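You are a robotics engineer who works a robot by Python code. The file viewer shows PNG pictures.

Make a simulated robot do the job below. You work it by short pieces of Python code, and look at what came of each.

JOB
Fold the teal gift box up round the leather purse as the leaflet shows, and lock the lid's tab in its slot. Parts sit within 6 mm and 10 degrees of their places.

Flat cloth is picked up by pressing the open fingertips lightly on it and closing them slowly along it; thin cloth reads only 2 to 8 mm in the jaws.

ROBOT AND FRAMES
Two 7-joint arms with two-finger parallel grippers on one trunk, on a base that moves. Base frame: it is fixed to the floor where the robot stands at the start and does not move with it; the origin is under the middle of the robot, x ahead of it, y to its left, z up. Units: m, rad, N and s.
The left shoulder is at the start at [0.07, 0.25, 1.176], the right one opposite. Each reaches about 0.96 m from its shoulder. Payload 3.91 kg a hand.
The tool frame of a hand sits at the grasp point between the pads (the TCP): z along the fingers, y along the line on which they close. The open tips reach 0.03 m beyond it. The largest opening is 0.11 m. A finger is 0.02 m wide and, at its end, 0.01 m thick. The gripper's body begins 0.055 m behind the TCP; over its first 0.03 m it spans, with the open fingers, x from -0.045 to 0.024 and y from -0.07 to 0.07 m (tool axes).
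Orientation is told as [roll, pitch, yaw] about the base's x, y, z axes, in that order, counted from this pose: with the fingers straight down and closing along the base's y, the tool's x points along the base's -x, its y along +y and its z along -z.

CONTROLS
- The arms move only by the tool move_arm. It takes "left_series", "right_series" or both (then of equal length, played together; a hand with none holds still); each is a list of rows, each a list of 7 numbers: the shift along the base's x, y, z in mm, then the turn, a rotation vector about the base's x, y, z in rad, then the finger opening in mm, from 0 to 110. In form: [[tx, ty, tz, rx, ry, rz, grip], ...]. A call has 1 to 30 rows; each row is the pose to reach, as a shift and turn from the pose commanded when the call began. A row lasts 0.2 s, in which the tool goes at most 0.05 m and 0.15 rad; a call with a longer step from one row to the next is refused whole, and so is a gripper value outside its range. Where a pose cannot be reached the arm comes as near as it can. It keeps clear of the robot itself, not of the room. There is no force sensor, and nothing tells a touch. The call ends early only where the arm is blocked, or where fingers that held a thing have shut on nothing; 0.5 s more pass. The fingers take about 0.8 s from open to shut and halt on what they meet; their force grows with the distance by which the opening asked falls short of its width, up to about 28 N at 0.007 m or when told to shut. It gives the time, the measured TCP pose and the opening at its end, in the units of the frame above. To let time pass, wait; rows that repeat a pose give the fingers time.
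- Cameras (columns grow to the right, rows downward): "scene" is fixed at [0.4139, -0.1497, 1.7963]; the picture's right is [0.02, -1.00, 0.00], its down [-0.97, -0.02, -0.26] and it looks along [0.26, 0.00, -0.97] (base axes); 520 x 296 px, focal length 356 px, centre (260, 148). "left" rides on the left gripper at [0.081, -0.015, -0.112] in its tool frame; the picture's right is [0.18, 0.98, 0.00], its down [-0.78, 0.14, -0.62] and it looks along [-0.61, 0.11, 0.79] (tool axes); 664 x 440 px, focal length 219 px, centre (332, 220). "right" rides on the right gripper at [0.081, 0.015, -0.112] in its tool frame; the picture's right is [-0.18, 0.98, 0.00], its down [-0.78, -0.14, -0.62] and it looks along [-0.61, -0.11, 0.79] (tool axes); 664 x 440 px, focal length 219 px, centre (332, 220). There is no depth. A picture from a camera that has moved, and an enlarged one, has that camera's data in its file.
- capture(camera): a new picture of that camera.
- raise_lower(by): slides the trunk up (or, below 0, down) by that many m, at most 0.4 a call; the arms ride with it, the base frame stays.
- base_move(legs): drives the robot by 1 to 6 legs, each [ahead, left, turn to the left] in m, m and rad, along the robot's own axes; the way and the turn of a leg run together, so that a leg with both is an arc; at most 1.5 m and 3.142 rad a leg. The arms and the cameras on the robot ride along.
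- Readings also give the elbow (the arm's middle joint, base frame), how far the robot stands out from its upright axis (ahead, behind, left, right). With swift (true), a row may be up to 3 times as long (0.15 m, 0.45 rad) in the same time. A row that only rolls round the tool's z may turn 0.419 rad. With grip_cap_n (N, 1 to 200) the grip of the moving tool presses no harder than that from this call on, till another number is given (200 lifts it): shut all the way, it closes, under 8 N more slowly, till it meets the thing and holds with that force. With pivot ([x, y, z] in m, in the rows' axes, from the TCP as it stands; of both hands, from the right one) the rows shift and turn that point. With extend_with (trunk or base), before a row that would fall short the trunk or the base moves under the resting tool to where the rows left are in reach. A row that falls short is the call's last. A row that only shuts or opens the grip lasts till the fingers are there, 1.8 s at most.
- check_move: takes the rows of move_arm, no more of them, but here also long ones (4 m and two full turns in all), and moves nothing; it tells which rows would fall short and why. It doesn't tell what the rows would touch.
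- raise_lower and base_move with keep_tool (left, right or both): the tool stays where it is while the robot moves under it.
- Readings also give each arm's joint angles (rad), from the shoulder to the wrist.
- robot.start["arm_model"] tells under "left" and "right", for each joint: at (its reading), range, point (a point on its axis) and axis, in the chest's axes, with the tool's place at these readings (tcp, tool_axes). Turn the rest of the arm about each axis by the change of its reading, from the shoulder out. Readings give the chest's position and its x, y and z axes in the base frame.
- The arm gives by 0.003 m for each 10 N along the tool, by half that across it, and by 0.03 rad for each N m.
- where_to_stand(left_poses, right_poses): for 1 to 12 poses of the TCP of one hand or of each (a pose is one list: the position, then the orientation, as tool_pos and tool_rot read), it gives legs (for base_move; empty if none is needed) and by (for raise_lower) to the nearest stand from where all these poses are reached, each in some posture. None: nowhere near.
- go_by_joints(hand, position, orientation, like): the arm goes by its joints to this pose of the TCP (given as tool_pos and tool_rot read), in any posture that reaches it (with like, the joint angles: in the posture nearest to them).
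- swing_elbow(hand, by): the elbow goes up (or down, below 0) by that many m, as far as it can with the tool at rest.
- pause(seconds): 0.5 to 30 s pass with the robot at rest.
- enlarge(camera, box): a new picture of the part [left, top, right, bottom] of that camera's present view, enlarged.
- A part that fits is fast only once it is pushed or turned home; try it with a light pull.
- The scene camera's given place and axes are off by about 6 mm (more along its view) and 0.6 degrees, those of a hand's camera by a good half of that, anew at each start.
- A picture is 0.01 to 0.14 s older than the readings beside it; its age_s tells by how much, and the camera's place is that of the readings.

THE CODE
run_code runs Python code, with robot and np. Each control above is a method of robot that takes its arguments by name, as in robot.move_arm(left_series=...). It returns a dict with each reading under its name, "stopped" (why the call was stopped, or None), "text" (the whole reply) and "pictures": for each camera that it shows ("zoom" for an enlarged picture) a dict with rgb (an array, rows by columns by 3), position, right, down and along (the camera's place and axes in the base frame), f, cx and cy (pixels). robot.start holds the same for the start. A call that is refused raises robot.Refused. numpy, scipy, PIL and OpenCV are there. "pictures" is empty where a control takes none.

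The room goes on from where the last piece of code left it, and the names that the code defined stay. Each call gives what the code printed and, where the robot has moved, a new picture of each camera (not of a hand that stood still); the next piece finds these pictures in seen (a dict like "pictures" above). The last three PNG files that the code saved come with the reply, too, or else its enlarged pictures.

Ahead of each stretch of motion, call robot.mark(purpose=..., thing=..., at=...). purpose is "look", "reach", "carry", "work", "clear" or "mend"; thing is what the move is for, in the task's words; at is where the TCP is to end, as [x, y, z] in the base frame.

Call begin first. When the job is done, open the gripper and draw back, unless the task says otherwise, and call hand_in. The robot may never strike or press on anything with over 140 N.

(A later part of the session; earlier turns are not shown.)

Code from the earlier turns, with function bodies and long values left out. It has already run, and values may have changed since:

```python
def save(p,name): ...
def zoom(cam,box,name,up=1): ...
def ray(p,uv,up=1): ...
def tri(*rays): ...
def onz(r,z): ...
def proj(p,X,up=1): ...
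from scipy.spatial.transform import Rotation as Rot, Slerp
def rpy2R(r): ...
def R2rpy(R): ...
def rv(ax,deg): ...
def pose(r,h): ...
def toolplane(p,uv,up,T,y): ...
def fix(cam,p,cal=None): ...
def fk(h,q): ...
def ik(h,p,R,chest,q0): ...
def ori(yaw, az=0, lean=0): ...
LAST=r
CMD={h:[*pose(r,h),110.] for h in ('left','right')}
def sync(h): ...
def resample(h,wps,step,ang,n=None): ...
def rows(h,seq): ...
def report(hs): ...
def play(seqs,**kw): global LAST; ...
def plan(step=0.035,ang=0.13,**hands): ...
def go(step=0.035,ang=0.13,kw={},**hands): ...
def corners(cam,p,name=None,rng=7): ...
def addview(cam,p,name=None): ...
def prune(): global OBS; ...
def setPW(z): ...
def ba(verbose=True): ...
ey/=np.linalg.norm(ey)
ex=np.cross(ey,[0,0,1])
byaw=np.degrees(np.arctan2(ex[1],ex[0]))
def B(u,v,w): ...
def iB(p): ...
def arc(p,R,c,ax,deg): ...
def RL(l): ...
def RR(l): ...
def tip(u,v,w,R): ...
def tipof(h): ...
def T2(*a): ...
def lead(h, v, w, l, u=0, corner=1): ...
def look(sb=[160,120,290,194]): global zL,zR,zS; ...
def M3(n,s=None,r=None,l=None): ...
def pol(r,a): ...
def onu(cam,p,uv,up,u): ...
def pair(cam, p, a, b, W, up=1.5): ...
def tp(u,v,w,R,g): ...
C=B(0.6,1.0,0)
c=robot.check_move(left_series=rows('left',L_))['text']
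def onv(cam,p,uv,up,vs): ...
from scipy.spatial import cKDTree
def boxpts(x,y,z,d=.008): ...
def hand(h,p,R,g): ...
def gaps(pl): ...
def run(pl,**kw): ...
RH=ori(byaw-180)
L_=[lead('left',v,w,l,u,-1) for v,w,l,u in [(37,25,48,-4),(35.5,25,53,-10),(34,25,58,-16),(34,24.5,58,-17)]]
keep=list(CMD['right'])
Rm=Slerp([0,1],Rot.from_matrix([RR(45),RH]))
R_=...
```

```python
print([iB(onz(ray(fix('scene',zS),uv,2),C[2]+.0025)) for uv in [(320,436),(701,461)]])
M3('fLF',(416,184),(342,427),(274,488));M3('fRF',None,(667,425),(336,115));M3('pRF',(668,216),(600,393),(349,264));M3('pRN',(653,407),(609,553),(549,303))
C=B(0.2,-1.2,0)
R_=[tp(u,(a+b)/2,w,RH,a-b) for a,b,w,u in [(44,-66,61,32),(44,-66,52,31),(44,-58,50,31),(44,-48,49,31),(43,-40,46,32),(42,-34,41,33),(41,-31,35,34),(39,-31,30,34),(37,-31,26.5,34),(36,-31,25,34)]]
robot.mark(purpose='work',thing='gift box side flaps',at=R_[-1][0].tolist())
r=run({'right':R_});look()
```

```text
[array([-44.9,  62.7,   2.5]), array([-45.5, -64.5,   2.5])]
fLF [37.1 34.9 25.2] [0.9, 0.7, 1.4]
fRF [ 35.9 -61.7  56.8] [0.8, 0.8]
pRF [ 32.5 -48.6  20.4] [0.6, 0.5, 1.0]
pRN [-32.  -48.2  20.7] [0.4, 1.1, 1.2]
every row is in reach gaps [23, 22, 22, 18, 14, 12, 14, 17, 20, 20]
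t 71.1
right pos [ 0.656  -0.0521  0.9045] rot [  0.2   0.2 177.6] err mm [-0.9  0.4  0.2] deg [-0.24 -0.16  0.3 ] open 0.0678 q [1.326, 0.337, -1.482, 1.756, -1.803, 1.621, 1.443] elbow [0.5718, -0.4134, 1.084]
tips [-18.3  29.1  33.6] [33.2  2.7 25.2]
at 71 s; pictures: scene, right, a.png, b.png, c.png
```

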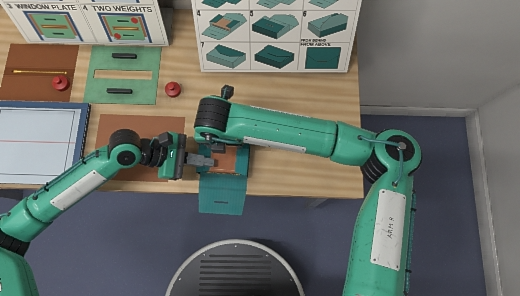

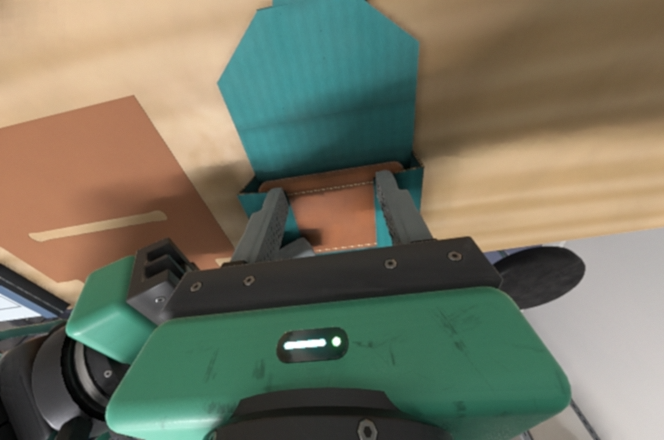

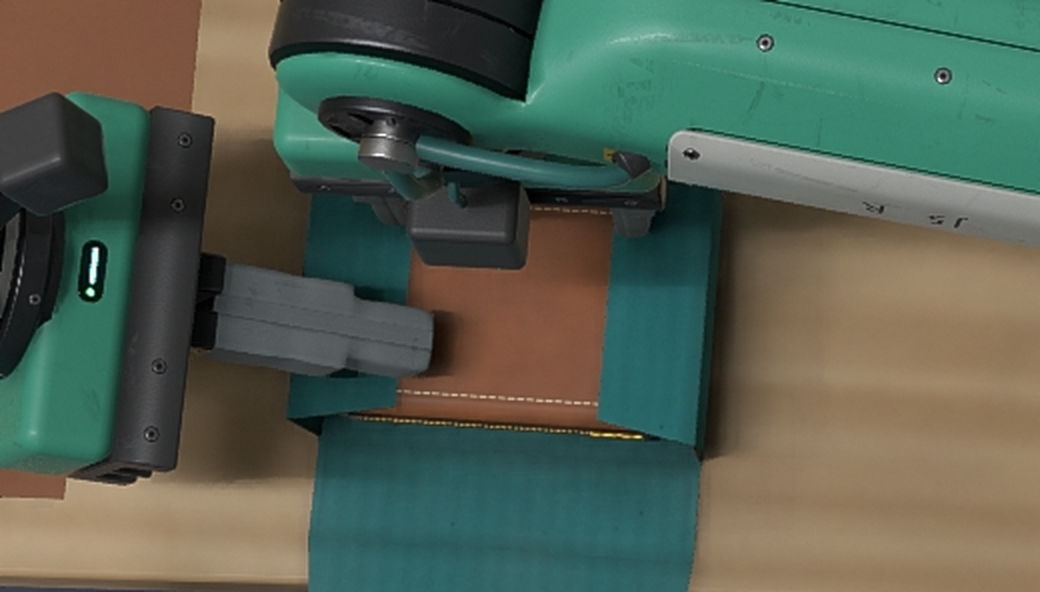

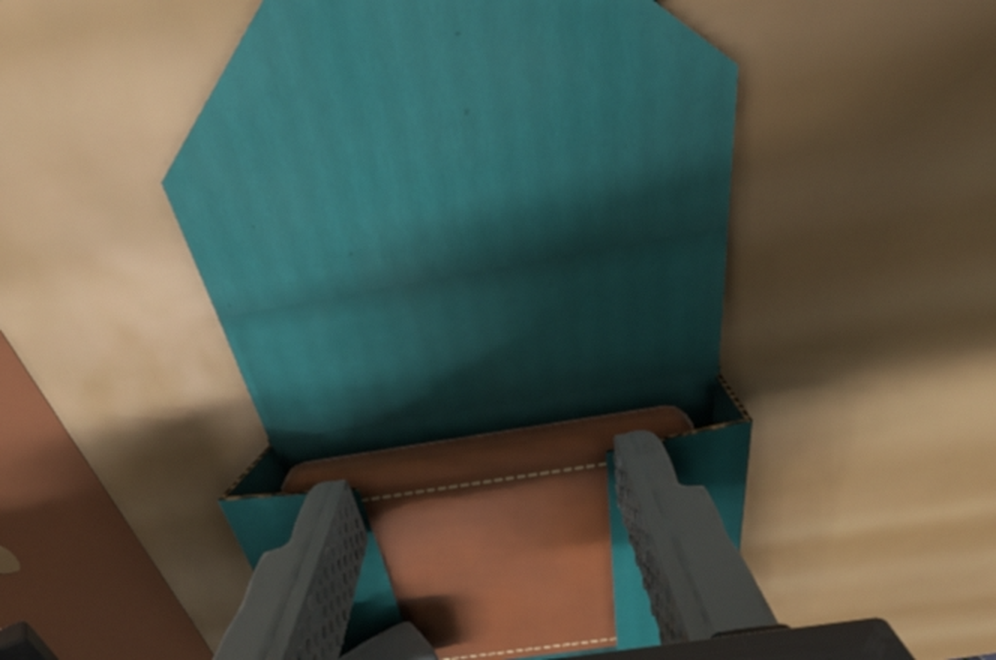

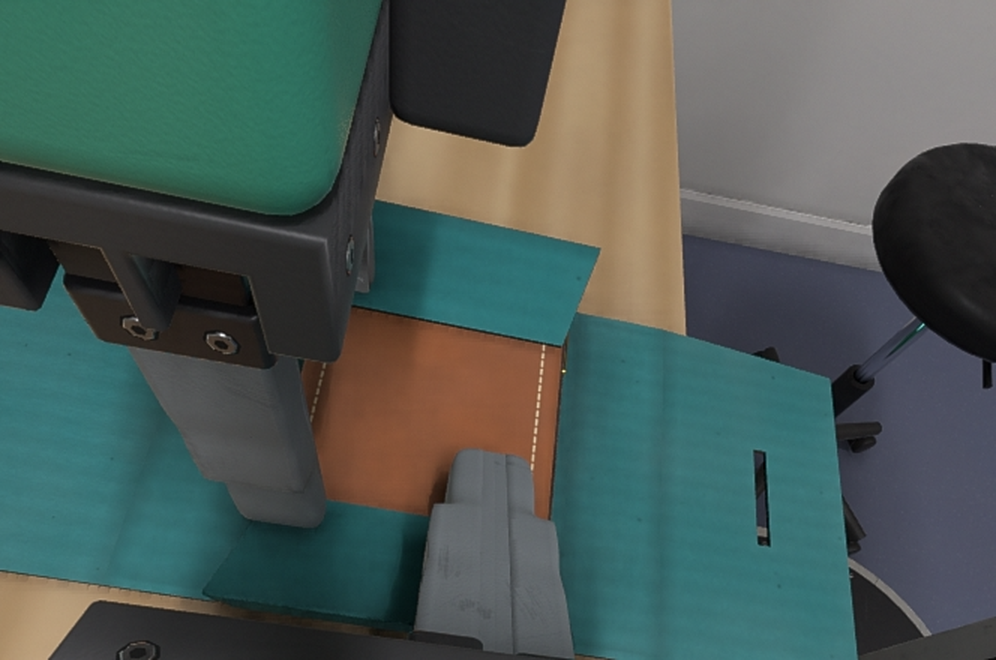

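```python
M3('fRN',(598,418),None,(561,343));M3('wRN',(695,446),None,(600,247));M3('wLN',(288,419),None,None) if 0 else None
print(iB(onz(ray(fix('scene',zS),(288,419),2),C[2]+.032)))
L_=[lead('left',v,w,58,u,-1) for v,w,u in [(36,32,-18),(52,41,-20),(76,41,-20),(88,30,-20),(87,15,-20)]]+[lead('left',v,w,58,-20) for v,w in [(70,28),(64,28),(60.5,27.8),(60.5,27.8),(60.5,27.8)]]
R_=[tuple(CMD['right'])]*7+[tp(34,1.5,24,RH,64),tp(34,1,22.5,RH,64),tp(34,1,21.5,RH,64)]
robot.mark(purpose='work',thing='gift box left side wall',at=L_[-1][0].tolist())
r=run({'left':L_,'right':R_});look()
```

```text
fRN [-37.4 -29.7  23.9] [0.2, 0.2]
wRN [-46.  -62.4  32.5] [0.0, 0.0]
[-45.2  69.5  32. ]
every row is in reach gaps [18, 27, 36, 42, 44, 41, 38, 38, 38, 38]
t 73.3
left pos [0.6067 0.0397 0.884 ] rot [-0.1 57.9 87.4] err mm [-0.4  1.  -0.5] deg [ 0.13 -0.04  0.1 ] open 0.0 q [0.592, 0.806, -0.867, 1.993, 1.691, -0.981, 2.25] elbow [0.3689, 0.4771, 0.9405]
right pos [ 0.6575 -0.0543  0.9044] rot [ -0.1   0.1 177.6] err mm [ 0.7 -0.3  3.6] deg [ 0.11 -0.06  0.24] open 0.0632 q [1.321, 0.346, -1.48, 1.758, -1.805, 1.614, 1.438] elbow [0.5692, -0.4149, 1.083]
tips [-20.4  66.9  18.7] [34.7  0.8 25.1]
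at 73 s; pictures: scene, right, left, a.png, b.png, c.png
```

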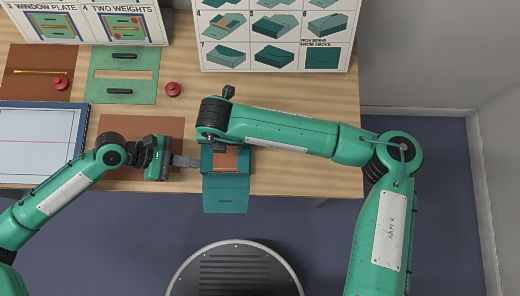

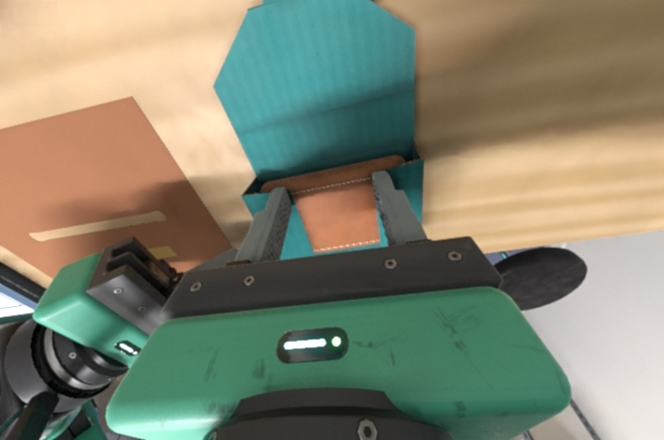

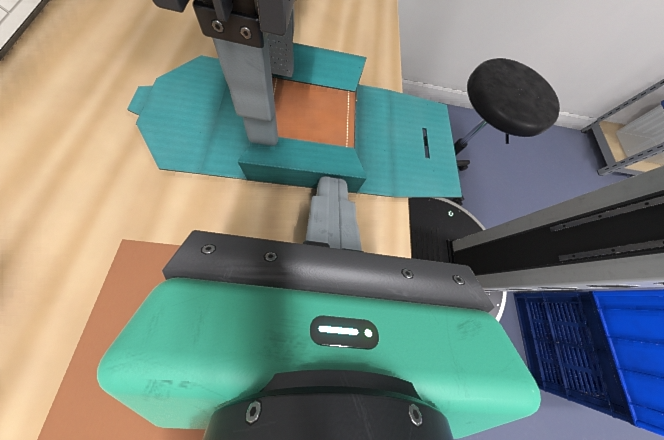

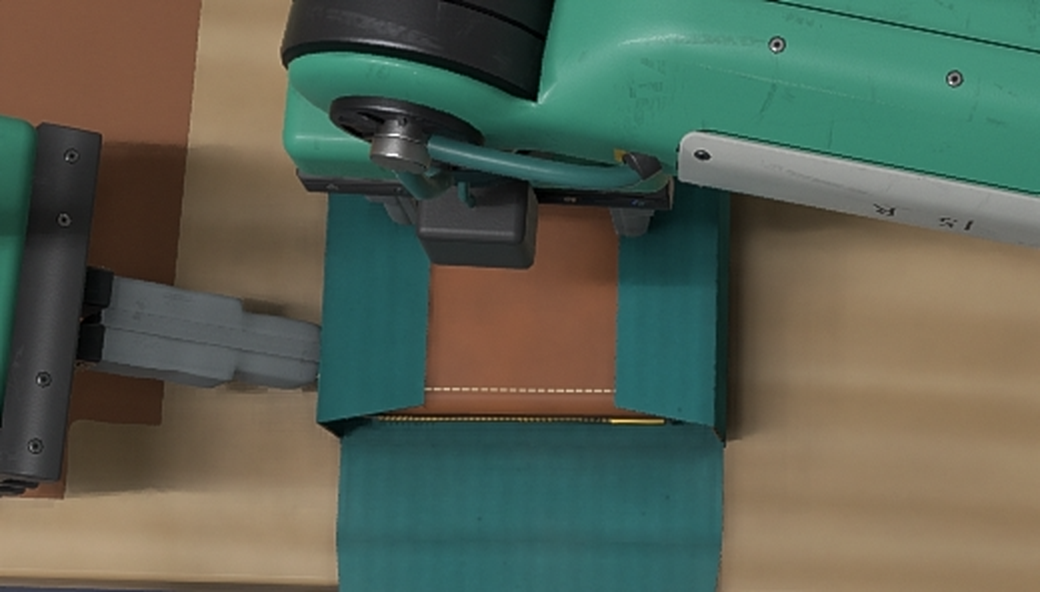

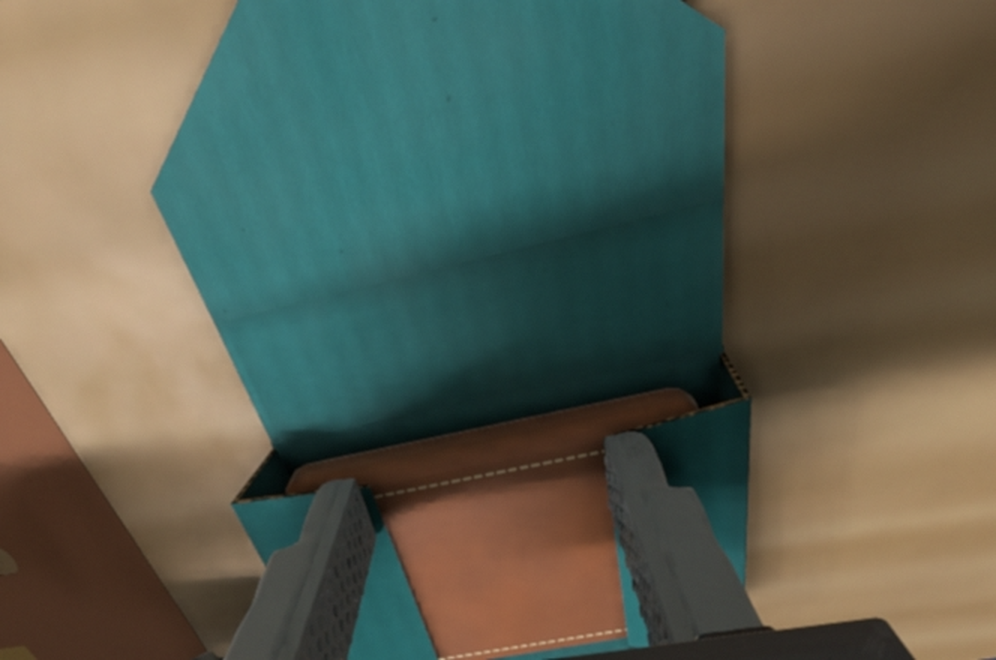

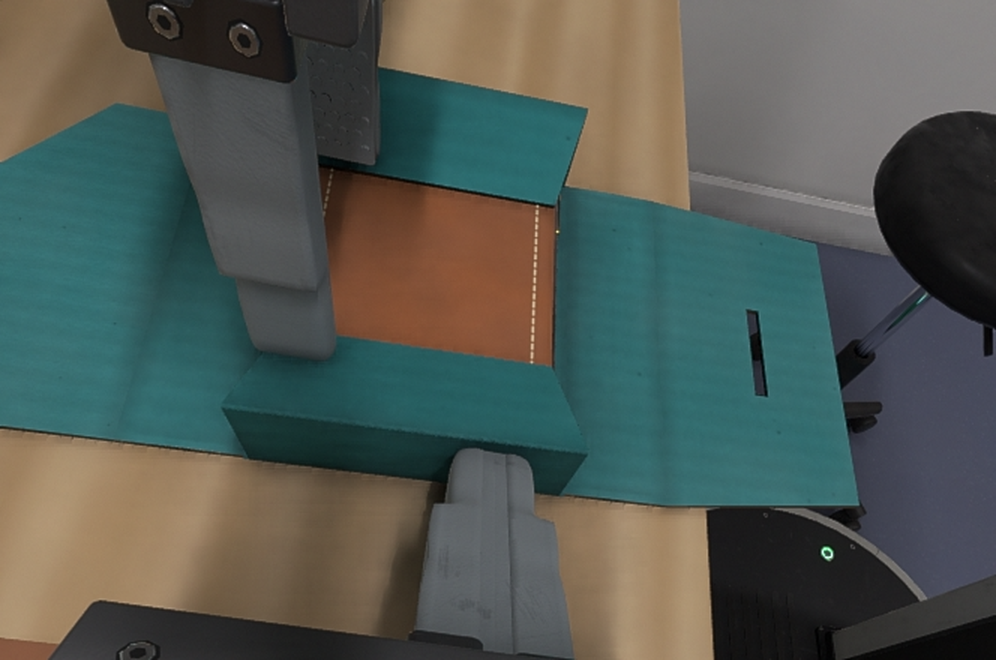

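```python
def setframe(a,b,u):  # a: left, b: right point of a line at constant u
    global C,ex,ey,byaw
    e=a-b;e[2]=0;e/=np.linalg.norm(e);z=C[2];ey=e;ex=np.cross(ey,[0,0,1]);C=(a+b)/2-u/1000*ex;C[2]=z;byaw=np.degrees(np.arctan2(ex[1],ex[0]));print('frame',C,byaw,np.linalg.norm(a-b))
zF=zoom('scene',[180,160,275,218],'a.png',2)
a=onz(ray(fix('scene',zS),(341,436),2),C[2]+.0025);b=onz(ray(fix('scene',zS),(723,441),2),C[2]+.0025)
print(iB(a),iB(b));setframe(a,b,-45.3)
M3('fRN',(616,406),None,(558,203));M3('wRN',(715,428),None,(588,108));M3('fLN',(425,403),None,(552,366));M3('wLN',(317,422),None,(586,456));M3('wLF',None,(232,503),(222,408))
print([iB(onz(ray(fix('left',zL),uv,1.5),C[2]+.0025)) for uv in [(858,504),(816,243),(115,104),(706,509),(690,208)]])
print([iB(onz(ray(fix('right',zR),uv,1.5),C[2]+.0025)) for uv in [(151,191),(726,32),(272,449),(722,355)]])
print(tipof('left'),tipof('right'))
```

```text
[-44.7  57.    2.5] [-38.5 -70.2   2.5]
frame [ 0.6263 -0.058   0.8493] 0.08334773717534232 0.12726399978288697
fRN [-38.5 -28.9  23.6] [0.6, 0.6]
wRN [-46.3 -61.9  32.1] [0.1, 0.1]
fLN [-38.1  33.5  23.2] [0.4, 0.4]
wLN [-45.9  66.7  31.7] [0.2, 0.2]
wLF [44.4 65.8 29.7] [1.1, 1.1]
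[array([-146.1,   53.2,    2.5]), array([-146.5,  -58.8,    2.5]), array([109.3, -63.4,   2.5]), array([-93.1,  61.7,   2.5]), array([-95.5, -64.9,   2.5])]
[array([111. ,  62.6,   2.5]), array([110.8, -63. ,   2.5]), array([46. , 63.2,  2.5]), array([ 45.7, -62.6,   2.5])]
[-20.6  72.4  18.7] [31.3  3.7 25.1]
at 73 s; pictures: a.png
```

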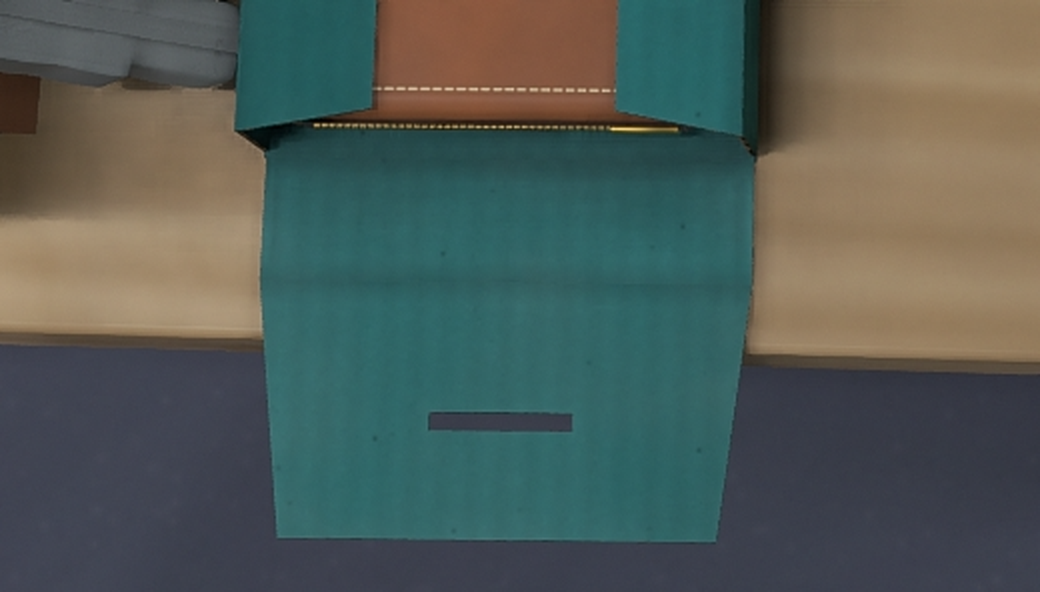

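```python
L_=[tp(u,v,w,RL(l),0) for u,v,w,l in [(-26,80,20,57),(-55,84,22,55),(-90,84,22,53),(-122,85,12,51),(-135,80,-10,50),(-135,63,-24,50),(-134,48,-25,50)]]
robot.mark(purpose='reach',thing='gift box slot flap',at=L_[-1][0].tolist())
r=run({'left':L_})
L_=[tp(u,v,w,RL(l),0) for u,v,w,l in [(-134,46,-17,50),(-132,46,-1,50),(-124,46,18,50),(-113,45,36,51),(-100,44,52,52),(-86,43,65,53),(-68,42,73.5,54),(-54,41,74.5,55),(-44,41,73.5,56),(-35.3,41,68.5,57),(-28.5,41,61,58),(-25.5,41,54.5,58)]]
robot.mark(purpose='work',thing='gift box slot flap',at=L_[-1][0].tolist())
r=run({'left':L_});look()
```

```text
every row is in reach gaps [47, 58, 63, 75, 87, 86, 79]
t 75.2
left pos [0.4922 0.0131 0.8437] rot [ 0.  49.8 90. ] err mm [0.  0.3 0.1] deg [ 0.15  0.   -0.07] open 0.0 q [0.457, 0.855, -1.004, 2.278, 1.227, -0.909, 2.62] elbow [0.3298, 0.4893, 0.9338]
tips [-134.    48.4  -24.9] [31.3  3.7 25.1]
every row is in reach gaps [73, 64, 49, 37, 27, 21, 21, 21, 16, 8, 10, 15]
t 77.9
left pos [0.6011 0.0073 0.9181] rot [ 0.3 58.3 90.4] err mm [ 0.4 -1.1 -1.6] deg [-0.33  0.18 -0.02] open 0.0 q [0.634, 0.754, -0.864, 2.063, 1.581, -0.974, 2.449] elbow [0.3857, 0.4642, 0.9438]
tips [-25.1  39.8  53. ] [31.5  3.7 25.1]
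at 78 s; pictures: scene, left, a.png, b.png, c.png
```

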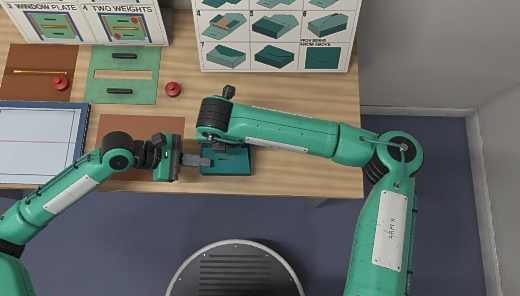

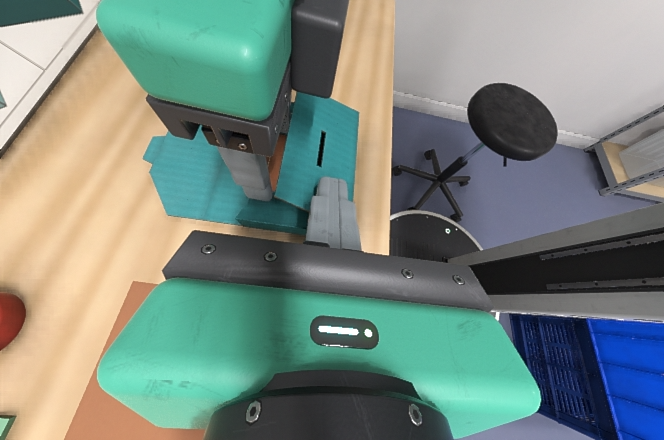

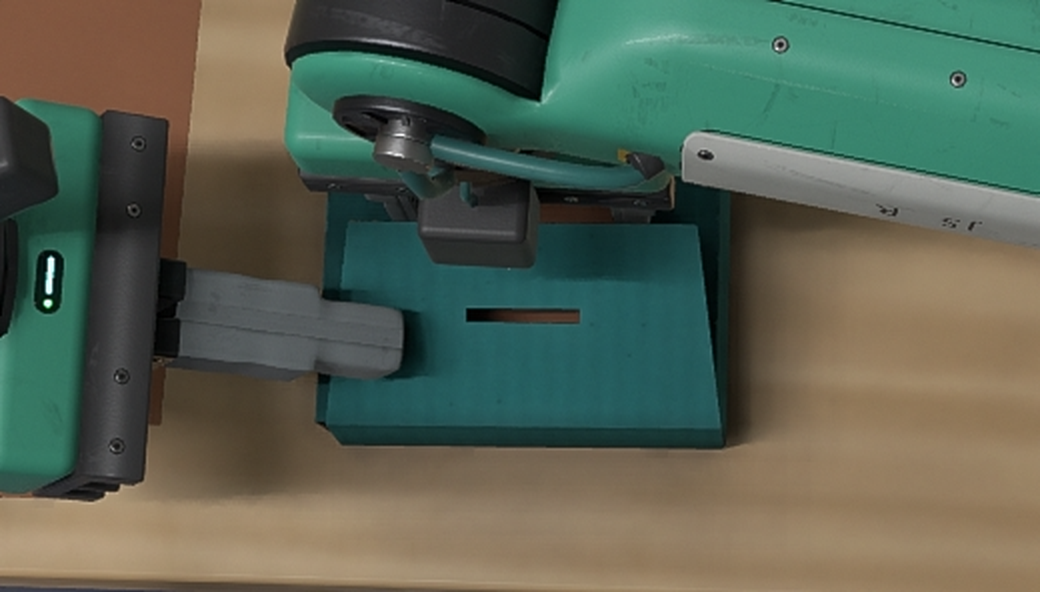

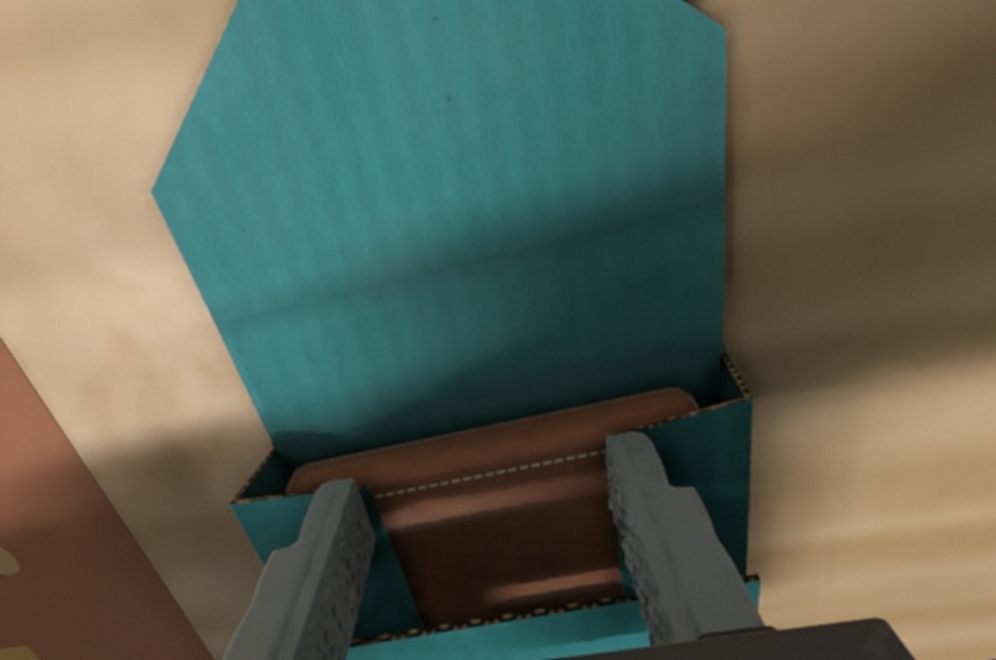

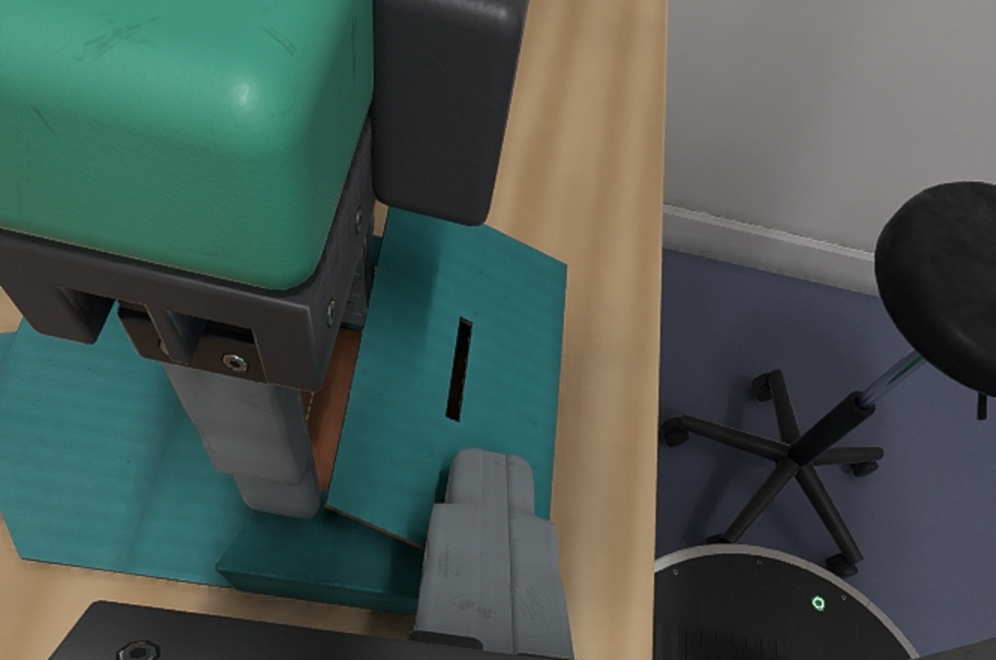

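```python
M3('frL',(347,222),None,(328,506));M3('crR',(721,428),None,(567,266));M3('frR',(697,226),(759,582));M3('slot NL',(466,321),None,(459,422));M3('slot FR',(580,310),None,(459,317))
print(iB(onz(ray(fix('scene',zS),(326,425),2),C[2]+.036)))
```

```text
frL [12.8 55.6 61.7] [0.3, 0.3]
crR [-47.1 -63.8  35. ] [0.2, 0.2]
frR [ 14.4 -55.2  56.8] [0.3, 0.3]
slot NL [-16.   17.9  49.4] [0.1, 0.1]
slot FR [-11.9 -18.4  49.7] [0.0, 0.0]
[-47.8  63.1  36. ]
at 78 s; pictures: none, as the robot has not moved
```

```python
RH0=CMD['right'][1];t0=iB(CMD['right'][0]+.03*RH0[:,2]);print(t0)
L_=[tp(u,41,w,RL(58),g) for u,w,g in [(-28.3,53.5,6),(-31.2,52.5,12.5),(-34,51.5,19),(-33.3,49,19),(-33,48,19),(-33,48,19),(-33,48,19),(-33,47.5,19),(-32.5,46.5,19),(-32.5,46,19)]]
R_=[tuple(CMD['right'])]*4+[tp(t0[0],t0[1]-dv,w,RH0,64) for dv,w in [(0,26),(1,30),(2,35)]]+[tp(t0[0]+3,t0[1]-2,43,RH0,64)]
keep=list(CMD['right']);CMD['right']=list(R_[-1])
def RT(l): return ori(byaw-90,byaw+180,l)   # closing along u, leaning to the robot by l
Rm=Slerp([0,1],Rot.from_matrix([RH0,RT(-2.5)]))
R_+=plan(step=.03,ang=.145,right=[tp(55,1,48,Rm(.15).as_matrix(),60),tp(110,0,40,Rm(.7).as_matrix(),48),tp(131,0,12,RT(-2.5),45)])['right'];CMD['right']=keep
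robot.mark(purpose='reach',thing="lid's tab",at=R_[-1][0].tolist())
r=run({'left':L_,'right':R_});look([165,100,305,180])
```

```text
[30.6  3.9 21.5]
every row is in reach gaps [16, 17, 18, 20, 24, 25, 27, 28, 29, 34, 39, 40, 41, 43, 46, 50, 55, 60, 67, 76, 81]
t 82.7
left pos [0.594  0.008  0.9103] rot [ 0.6 58.1 90.4] err mm [ 0.3 -0.4 -0.9] deg [-0.1   0.3  -0.21] open 0.019 q [0.611, 0.764, -0.873, 2.079, 1.56, -0.96, 2.45] elbow [0.3783, 0.4608, 0.9379]
right pos [ 0.7579 -0.059   0.8899] rot [ -2.4  -0.2 -89.9] err mm [-0.7 -1.2 -1.4] deg [-0.17 -0.09  0.02] open 0.047 q [1.386, 0.26, -1.539, 1.381, -1.71, 1.538, -0.452] elbow [0.5855, -0.3836, 1.1016]
tips [-32.4  40.6  45.1] [130.4  -1.3  10.6]
at 83 s; pictures: scene, right, left, a.png, b.png, c.png
```

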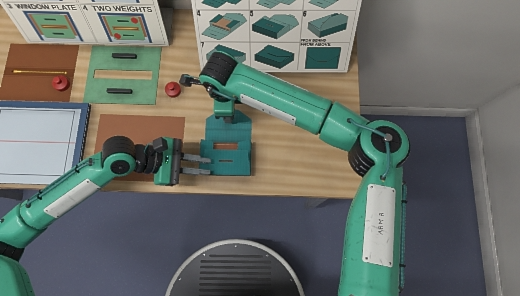

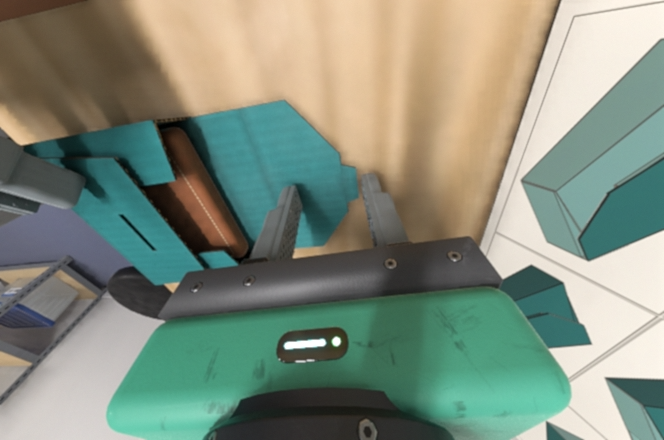

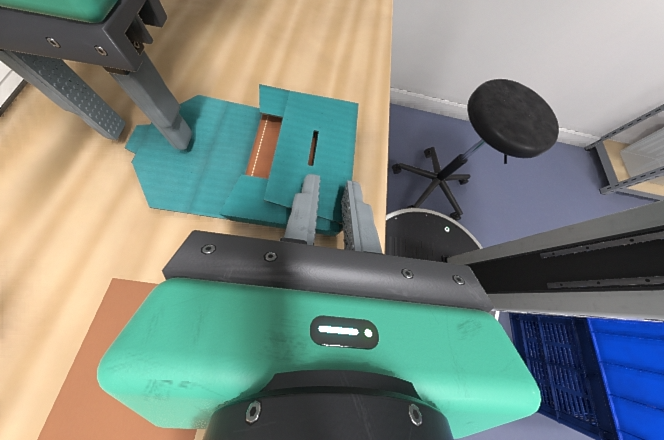

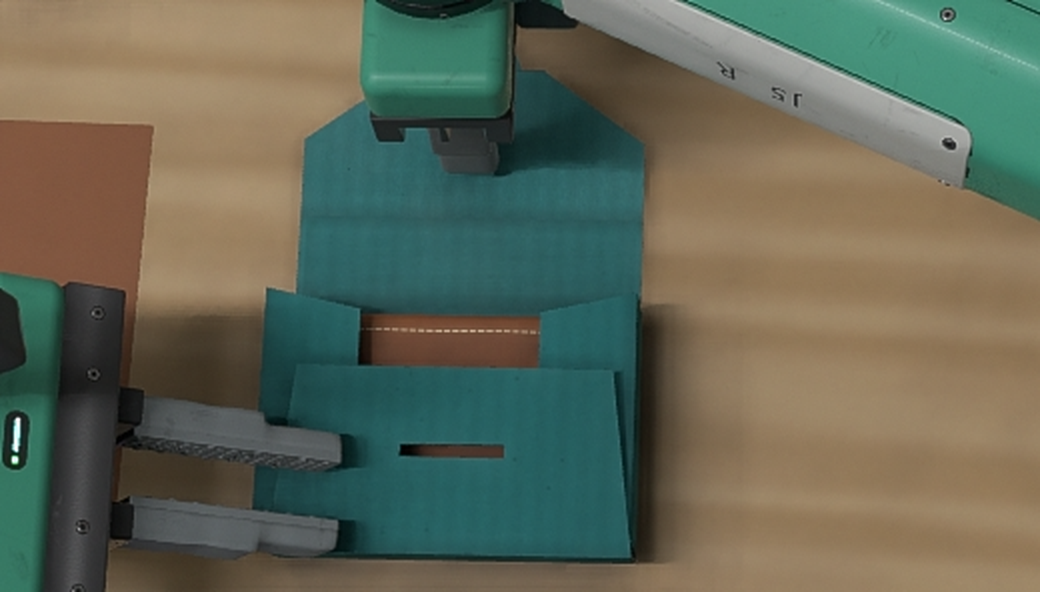

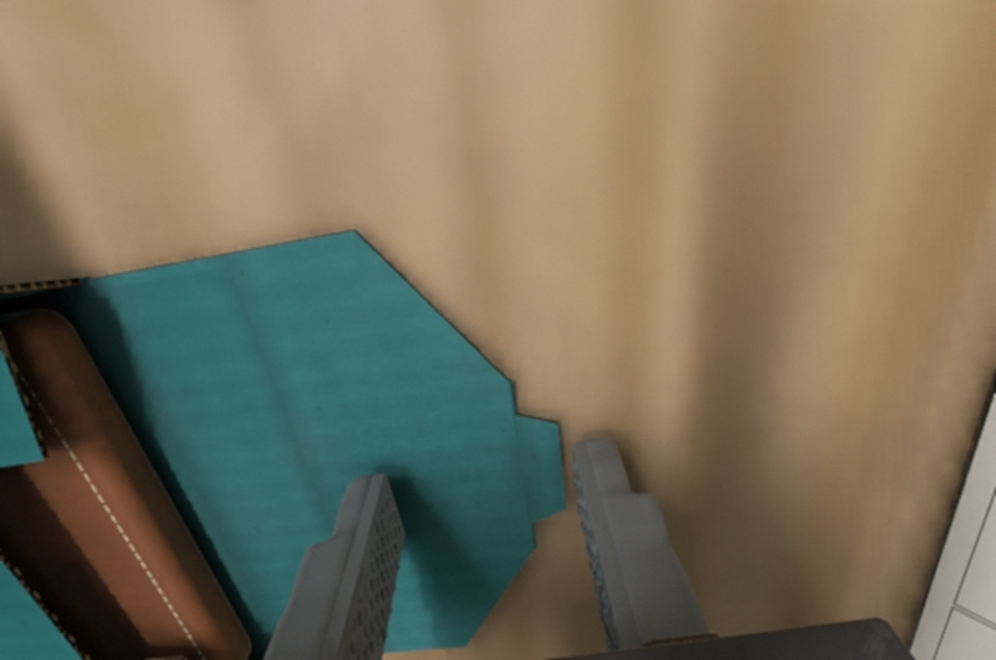

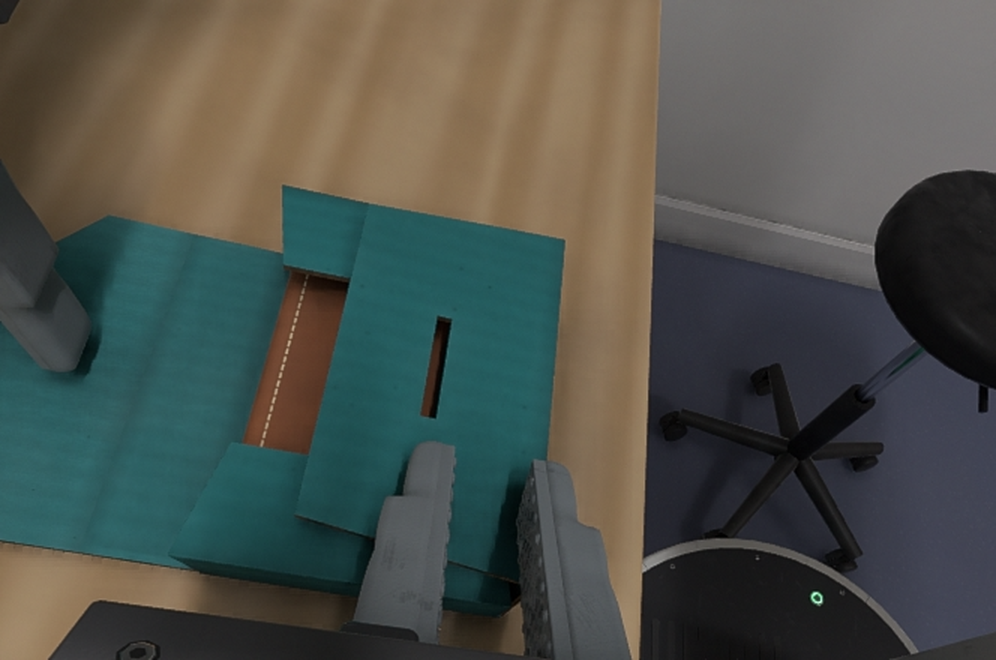

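```python
M3('frL',(297,365),None,(296,515));M3('frR',(613,371),None,(368,204));M3('crR',(631,556),None,(565,240));M3('slot NL',(400,457),None,(437,418));M3('slot FR',(504,446),None,(437,317))
M3('wLF',(267,288),None,(169,557));M3('wRF',(636,294),None,(282,185));M3('fLF',(361,308),(44,460),(230,443));M3('fRF',(541,311),None,(284,265))
print('crL',iB(onz(ray(fix('scene',zS),(271,553),2),C[2]+.036)))
print('scene',[iB(onz(ray(fix('scene',zS),uv,2),C[2]+.0028)) for uv in [(305,141),(644,145),(544,71),(635,561)]])
zT=zoom('right',[300,140,400,215],'a.png',1.5)
print('right',[iB(onz(ray(fix('right',zR),uv,1.5),C[2]+.0028)) for uv in [(355,230),(511,383),(516,415),(557,423),(565,509),(533,523)]])
zT2=zoom('left',[90,90,220,176],'b.png',1.5)
zT3=zoom('left',[280,160,390,240],'c.png',1.5)
```

```text
frL [13.7 54.9 41.7] [0.4, 0.4]
frR [ 13.8 -56.1  39.3] [0.1, 0.1]
crR [-51.5 -63.6  35.2] [0.3, 0.3]
slot NL [-17.9  17.6  38.9] [0.0, 0.0]
slot FR [-13.3 -18.5  37.9] [0.1, 0.1]
wLF [43.7 68.2 33.7] [0.6, 0.6]
wRF [ 43.5 -63.5  33.2] [0.5, 0.5]
fLF [37.5 33.9 32. ] [0.9, 0.8, 1.4]
fRF [ 35.9 -29.9  34.6] [0.9, 0.9]
crL [-51.9  61.3  36. ]
scene [array([110.5,  62.8,   2.8]), array([110.6, -64.3,   2.8]), array([139.6, -26. ,   2.8]), array([-47.2, -64.1,   2.8])]
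right [array([113.4,  62.7,   2.8]), array([141.3,  24.1,   2.8]), array([141.3,  15.6,   2.8]), array([151.3,  11.8,   2.8]), array([150.7, -14.4,   2.8]), array([141.2, -17.8,   2.8])]
at 83 s; pictures: a.png, b.png, c.png
```

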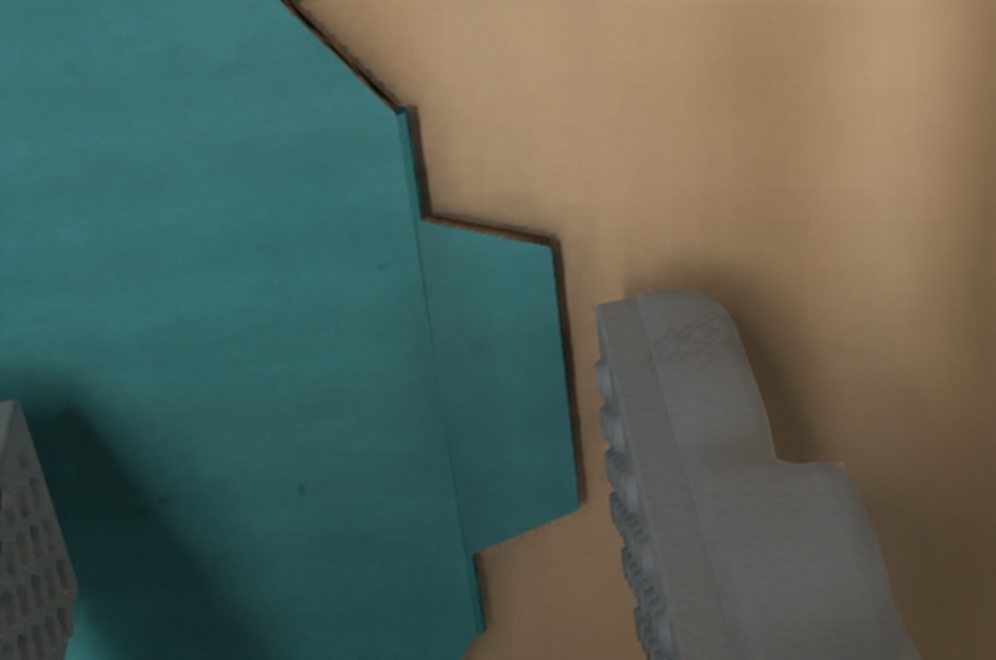

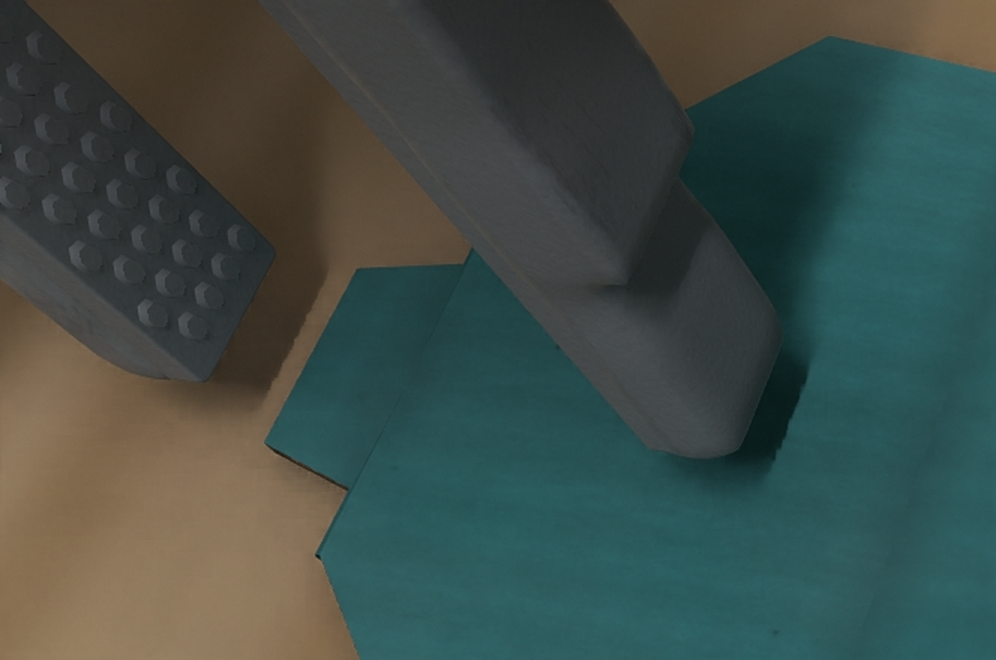

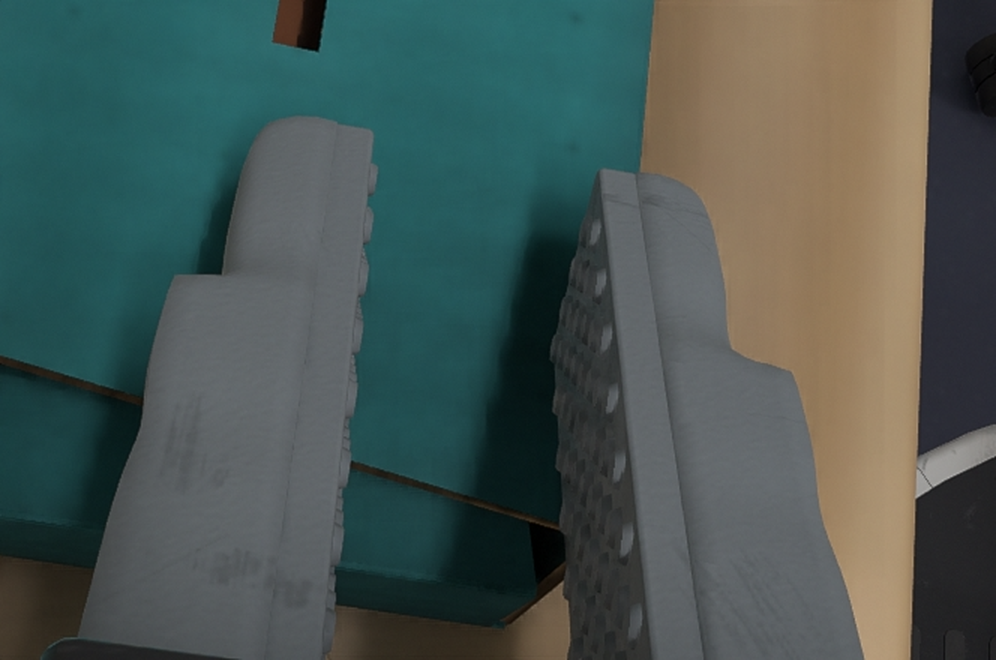

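```python
def intool(h,p,uv,up,z):
    T=pose(LAST,h);o,d=ray(fix(h,p),uv,up);o=T[1].T@(o-T[0]);d=T[1].T@d;return (1000*(o+d*(z/1000-o[2])/d[2])).round(1)
print(intool('right',zT,(597,305),1.5,30),[intool('right',zT,uv,1.5,37) for uv in [(551,247),(577,508),(421,219),(470,553)]])
C=B(-0.4,-0.7,0)
def far(u,w,l,g,v=0):   # pose by the far pad's tip edge
    R=RT(l);return (B(u,v,w)-R@np.array([0,g/2000,.03]),R,g)
print(RT(0)[:,1])
L_=[tp(u,41.7,w,RL(58),19) for u,w in [(-30,46),(-28,45.5),(-27.8,43.5),(-27.8,42)]]
R_=[far(155,7,-2.5,47),far(155,3.5,-2.5,47),far(155,1.5,-2.5,47)]
robot.mark(purpose='reach',thing="lid's tab",at=R_[-1][0].tolist())
r=run({'left':L_,'right':R_})
def tlook():
    global zT,zT2,zT3
    zT=zoom('right',[270,130,400,216],'a.png',1.5);zT2=zoom('left',[90,90,230,183],'b.png',1.5);zT3=zoom('left',[190,70,430,240],'c.png',1.5)
tlook()
```

```text
[10.4 24.3 30. ] [array([12.7, 21.4, 37. ]), array([-13.,  21.,  37.]), array([17. , 11.2, 37. ]), array([-16.2,  10.8,  37. ])]
[1.     0.0015 0.    ]
every row is in reach gaps [81, 79, 79, 79]
t 83.9
left pos [0.5985 0.0077 0.9078] rot [ 0.5 58.2 90.4] err mm [ 0.5 -0.7  0.6] deg [-0.16  0.24 -0.12] open 0.0189 q [0.613, 0.757, -0.873, 2.063, 1.569, -0.962, 2.435] elbow [0.3815, 0.4642, 0.9373]
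right pos [ 0.758  -0.0588  0.8811] rot [ -2.5  -0.1 -90. ] err mm [-0.7 -0.3 -0.7] deg [-0.06  0.02 -0.04] open 0.047 q [1.375, 0.257, -1.546, 1.372, -1.717, 1.527, -0.457] elbow [0.5803, -0.3798, 1.1017]
tips [-27.4  41.   42.7] [130.8  -0.3   1.8]
at 84 s; pictures: scene, right, left, a.png, b.png, c.png
```

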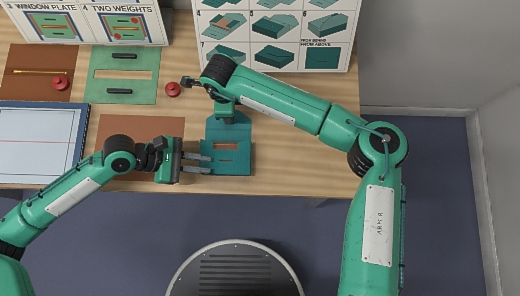

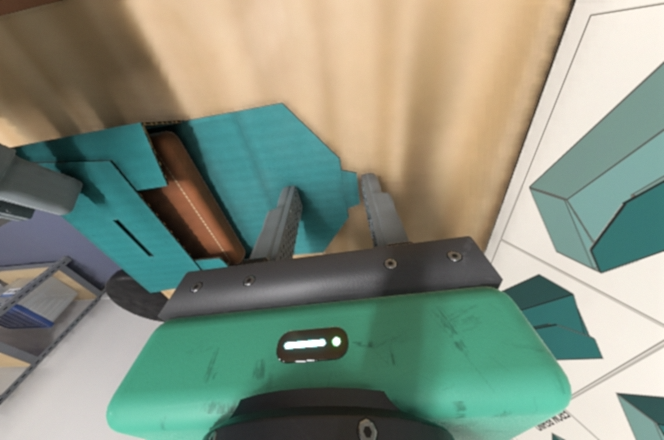

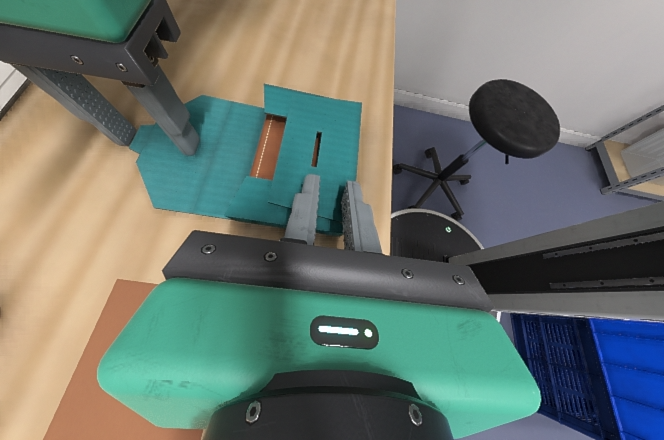

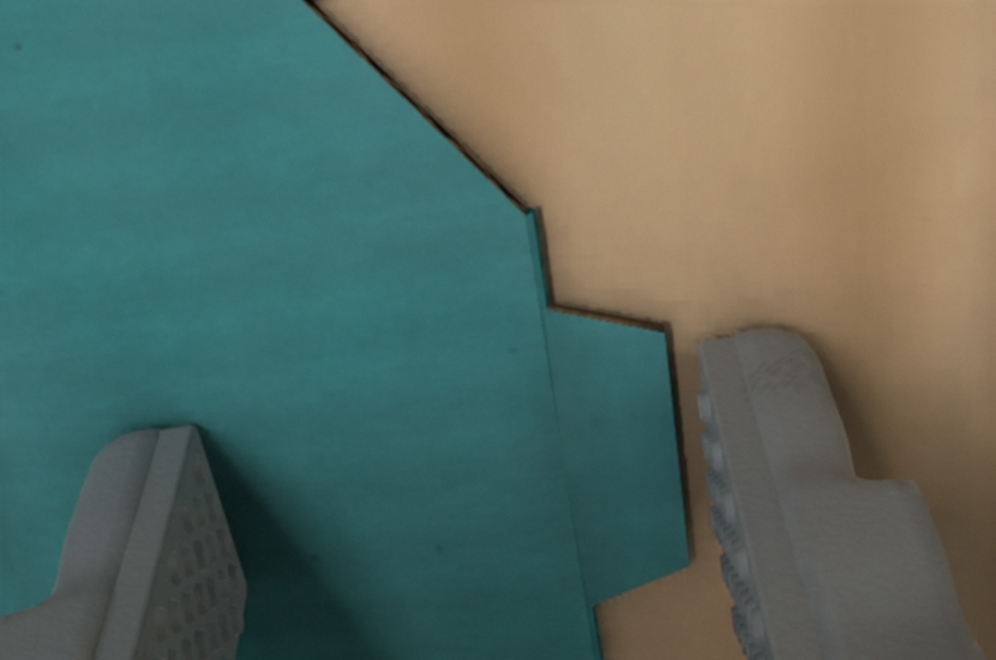

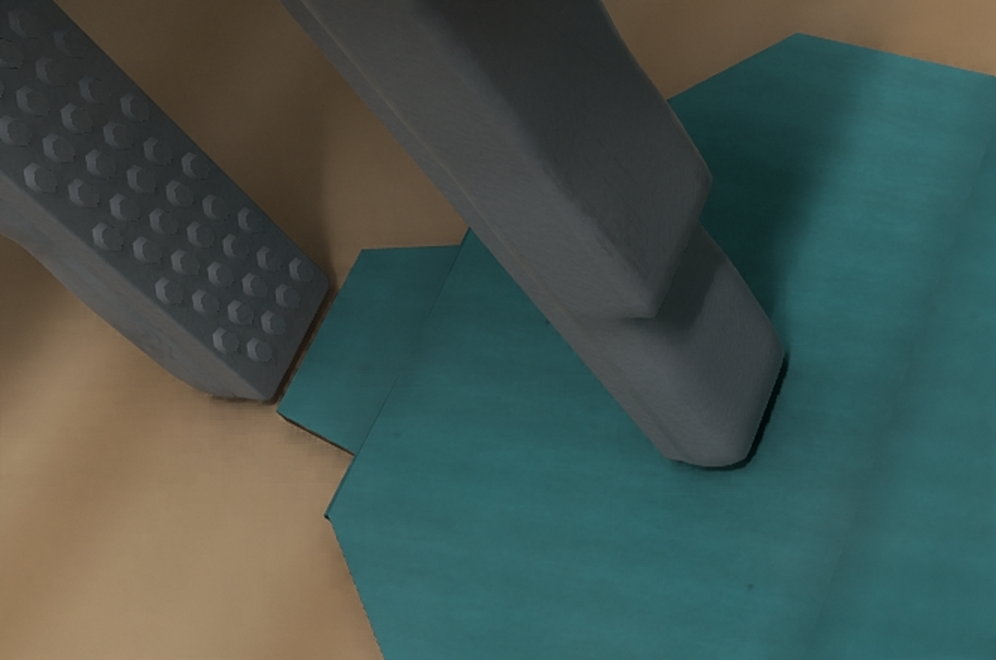

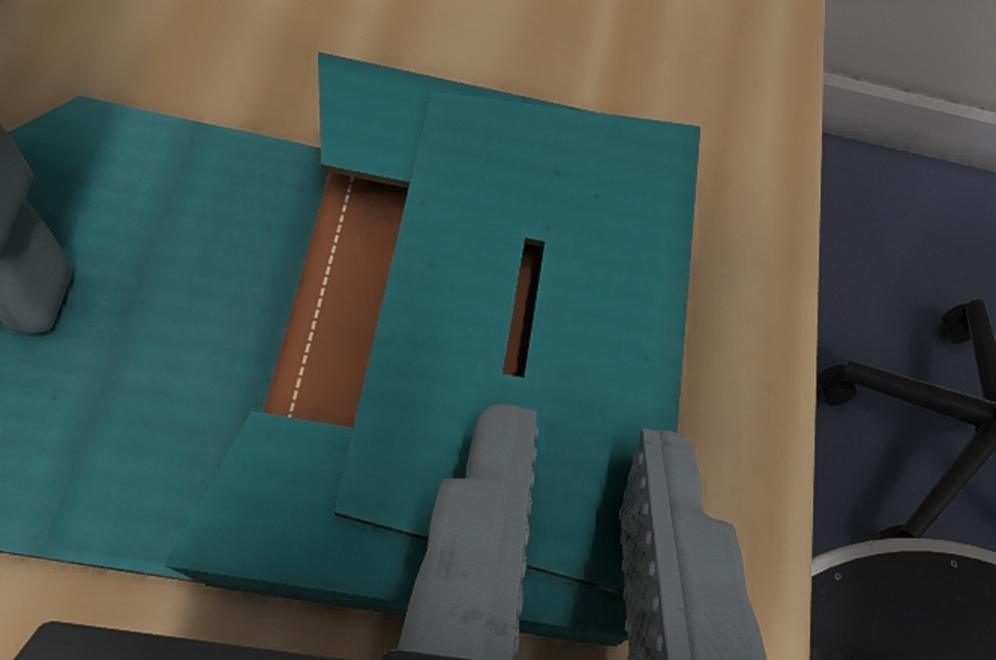

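```python
print(intool('right',zT,(698,343),1.5,30),intool('right',zT,(195,424),1.5,30),[intool('right',zT,uv,1.5,28) for uv in [(665,333),(687,566),(547,308),(592,606)]])
print(onv('left',zT3,(335,513),1.5,[56]),onv('left',zT3,(431,93),1.5,[-56]),onv('left',zT3,(700,127),1.5,[-63.5]))
zS=zoom('scene',[185,130,275,182],'a.png',2)
```

```text
[ 9.7 24.9 30. ] [  9.6 -23.1  30. ] [array([12.2, 21.9, 28. ]), array([-13.5,  21.5,  28. ]), array([16.5, 11.7, 28. ]), array([-16.7,  11.5,  28. ])]
[array([13.2, 56. , 39.5])] [array([ 13.1, -56. ,  34.7])] [array([-52.3, -63.5,  34.6])]
at 84 s; pictures: a.png
```

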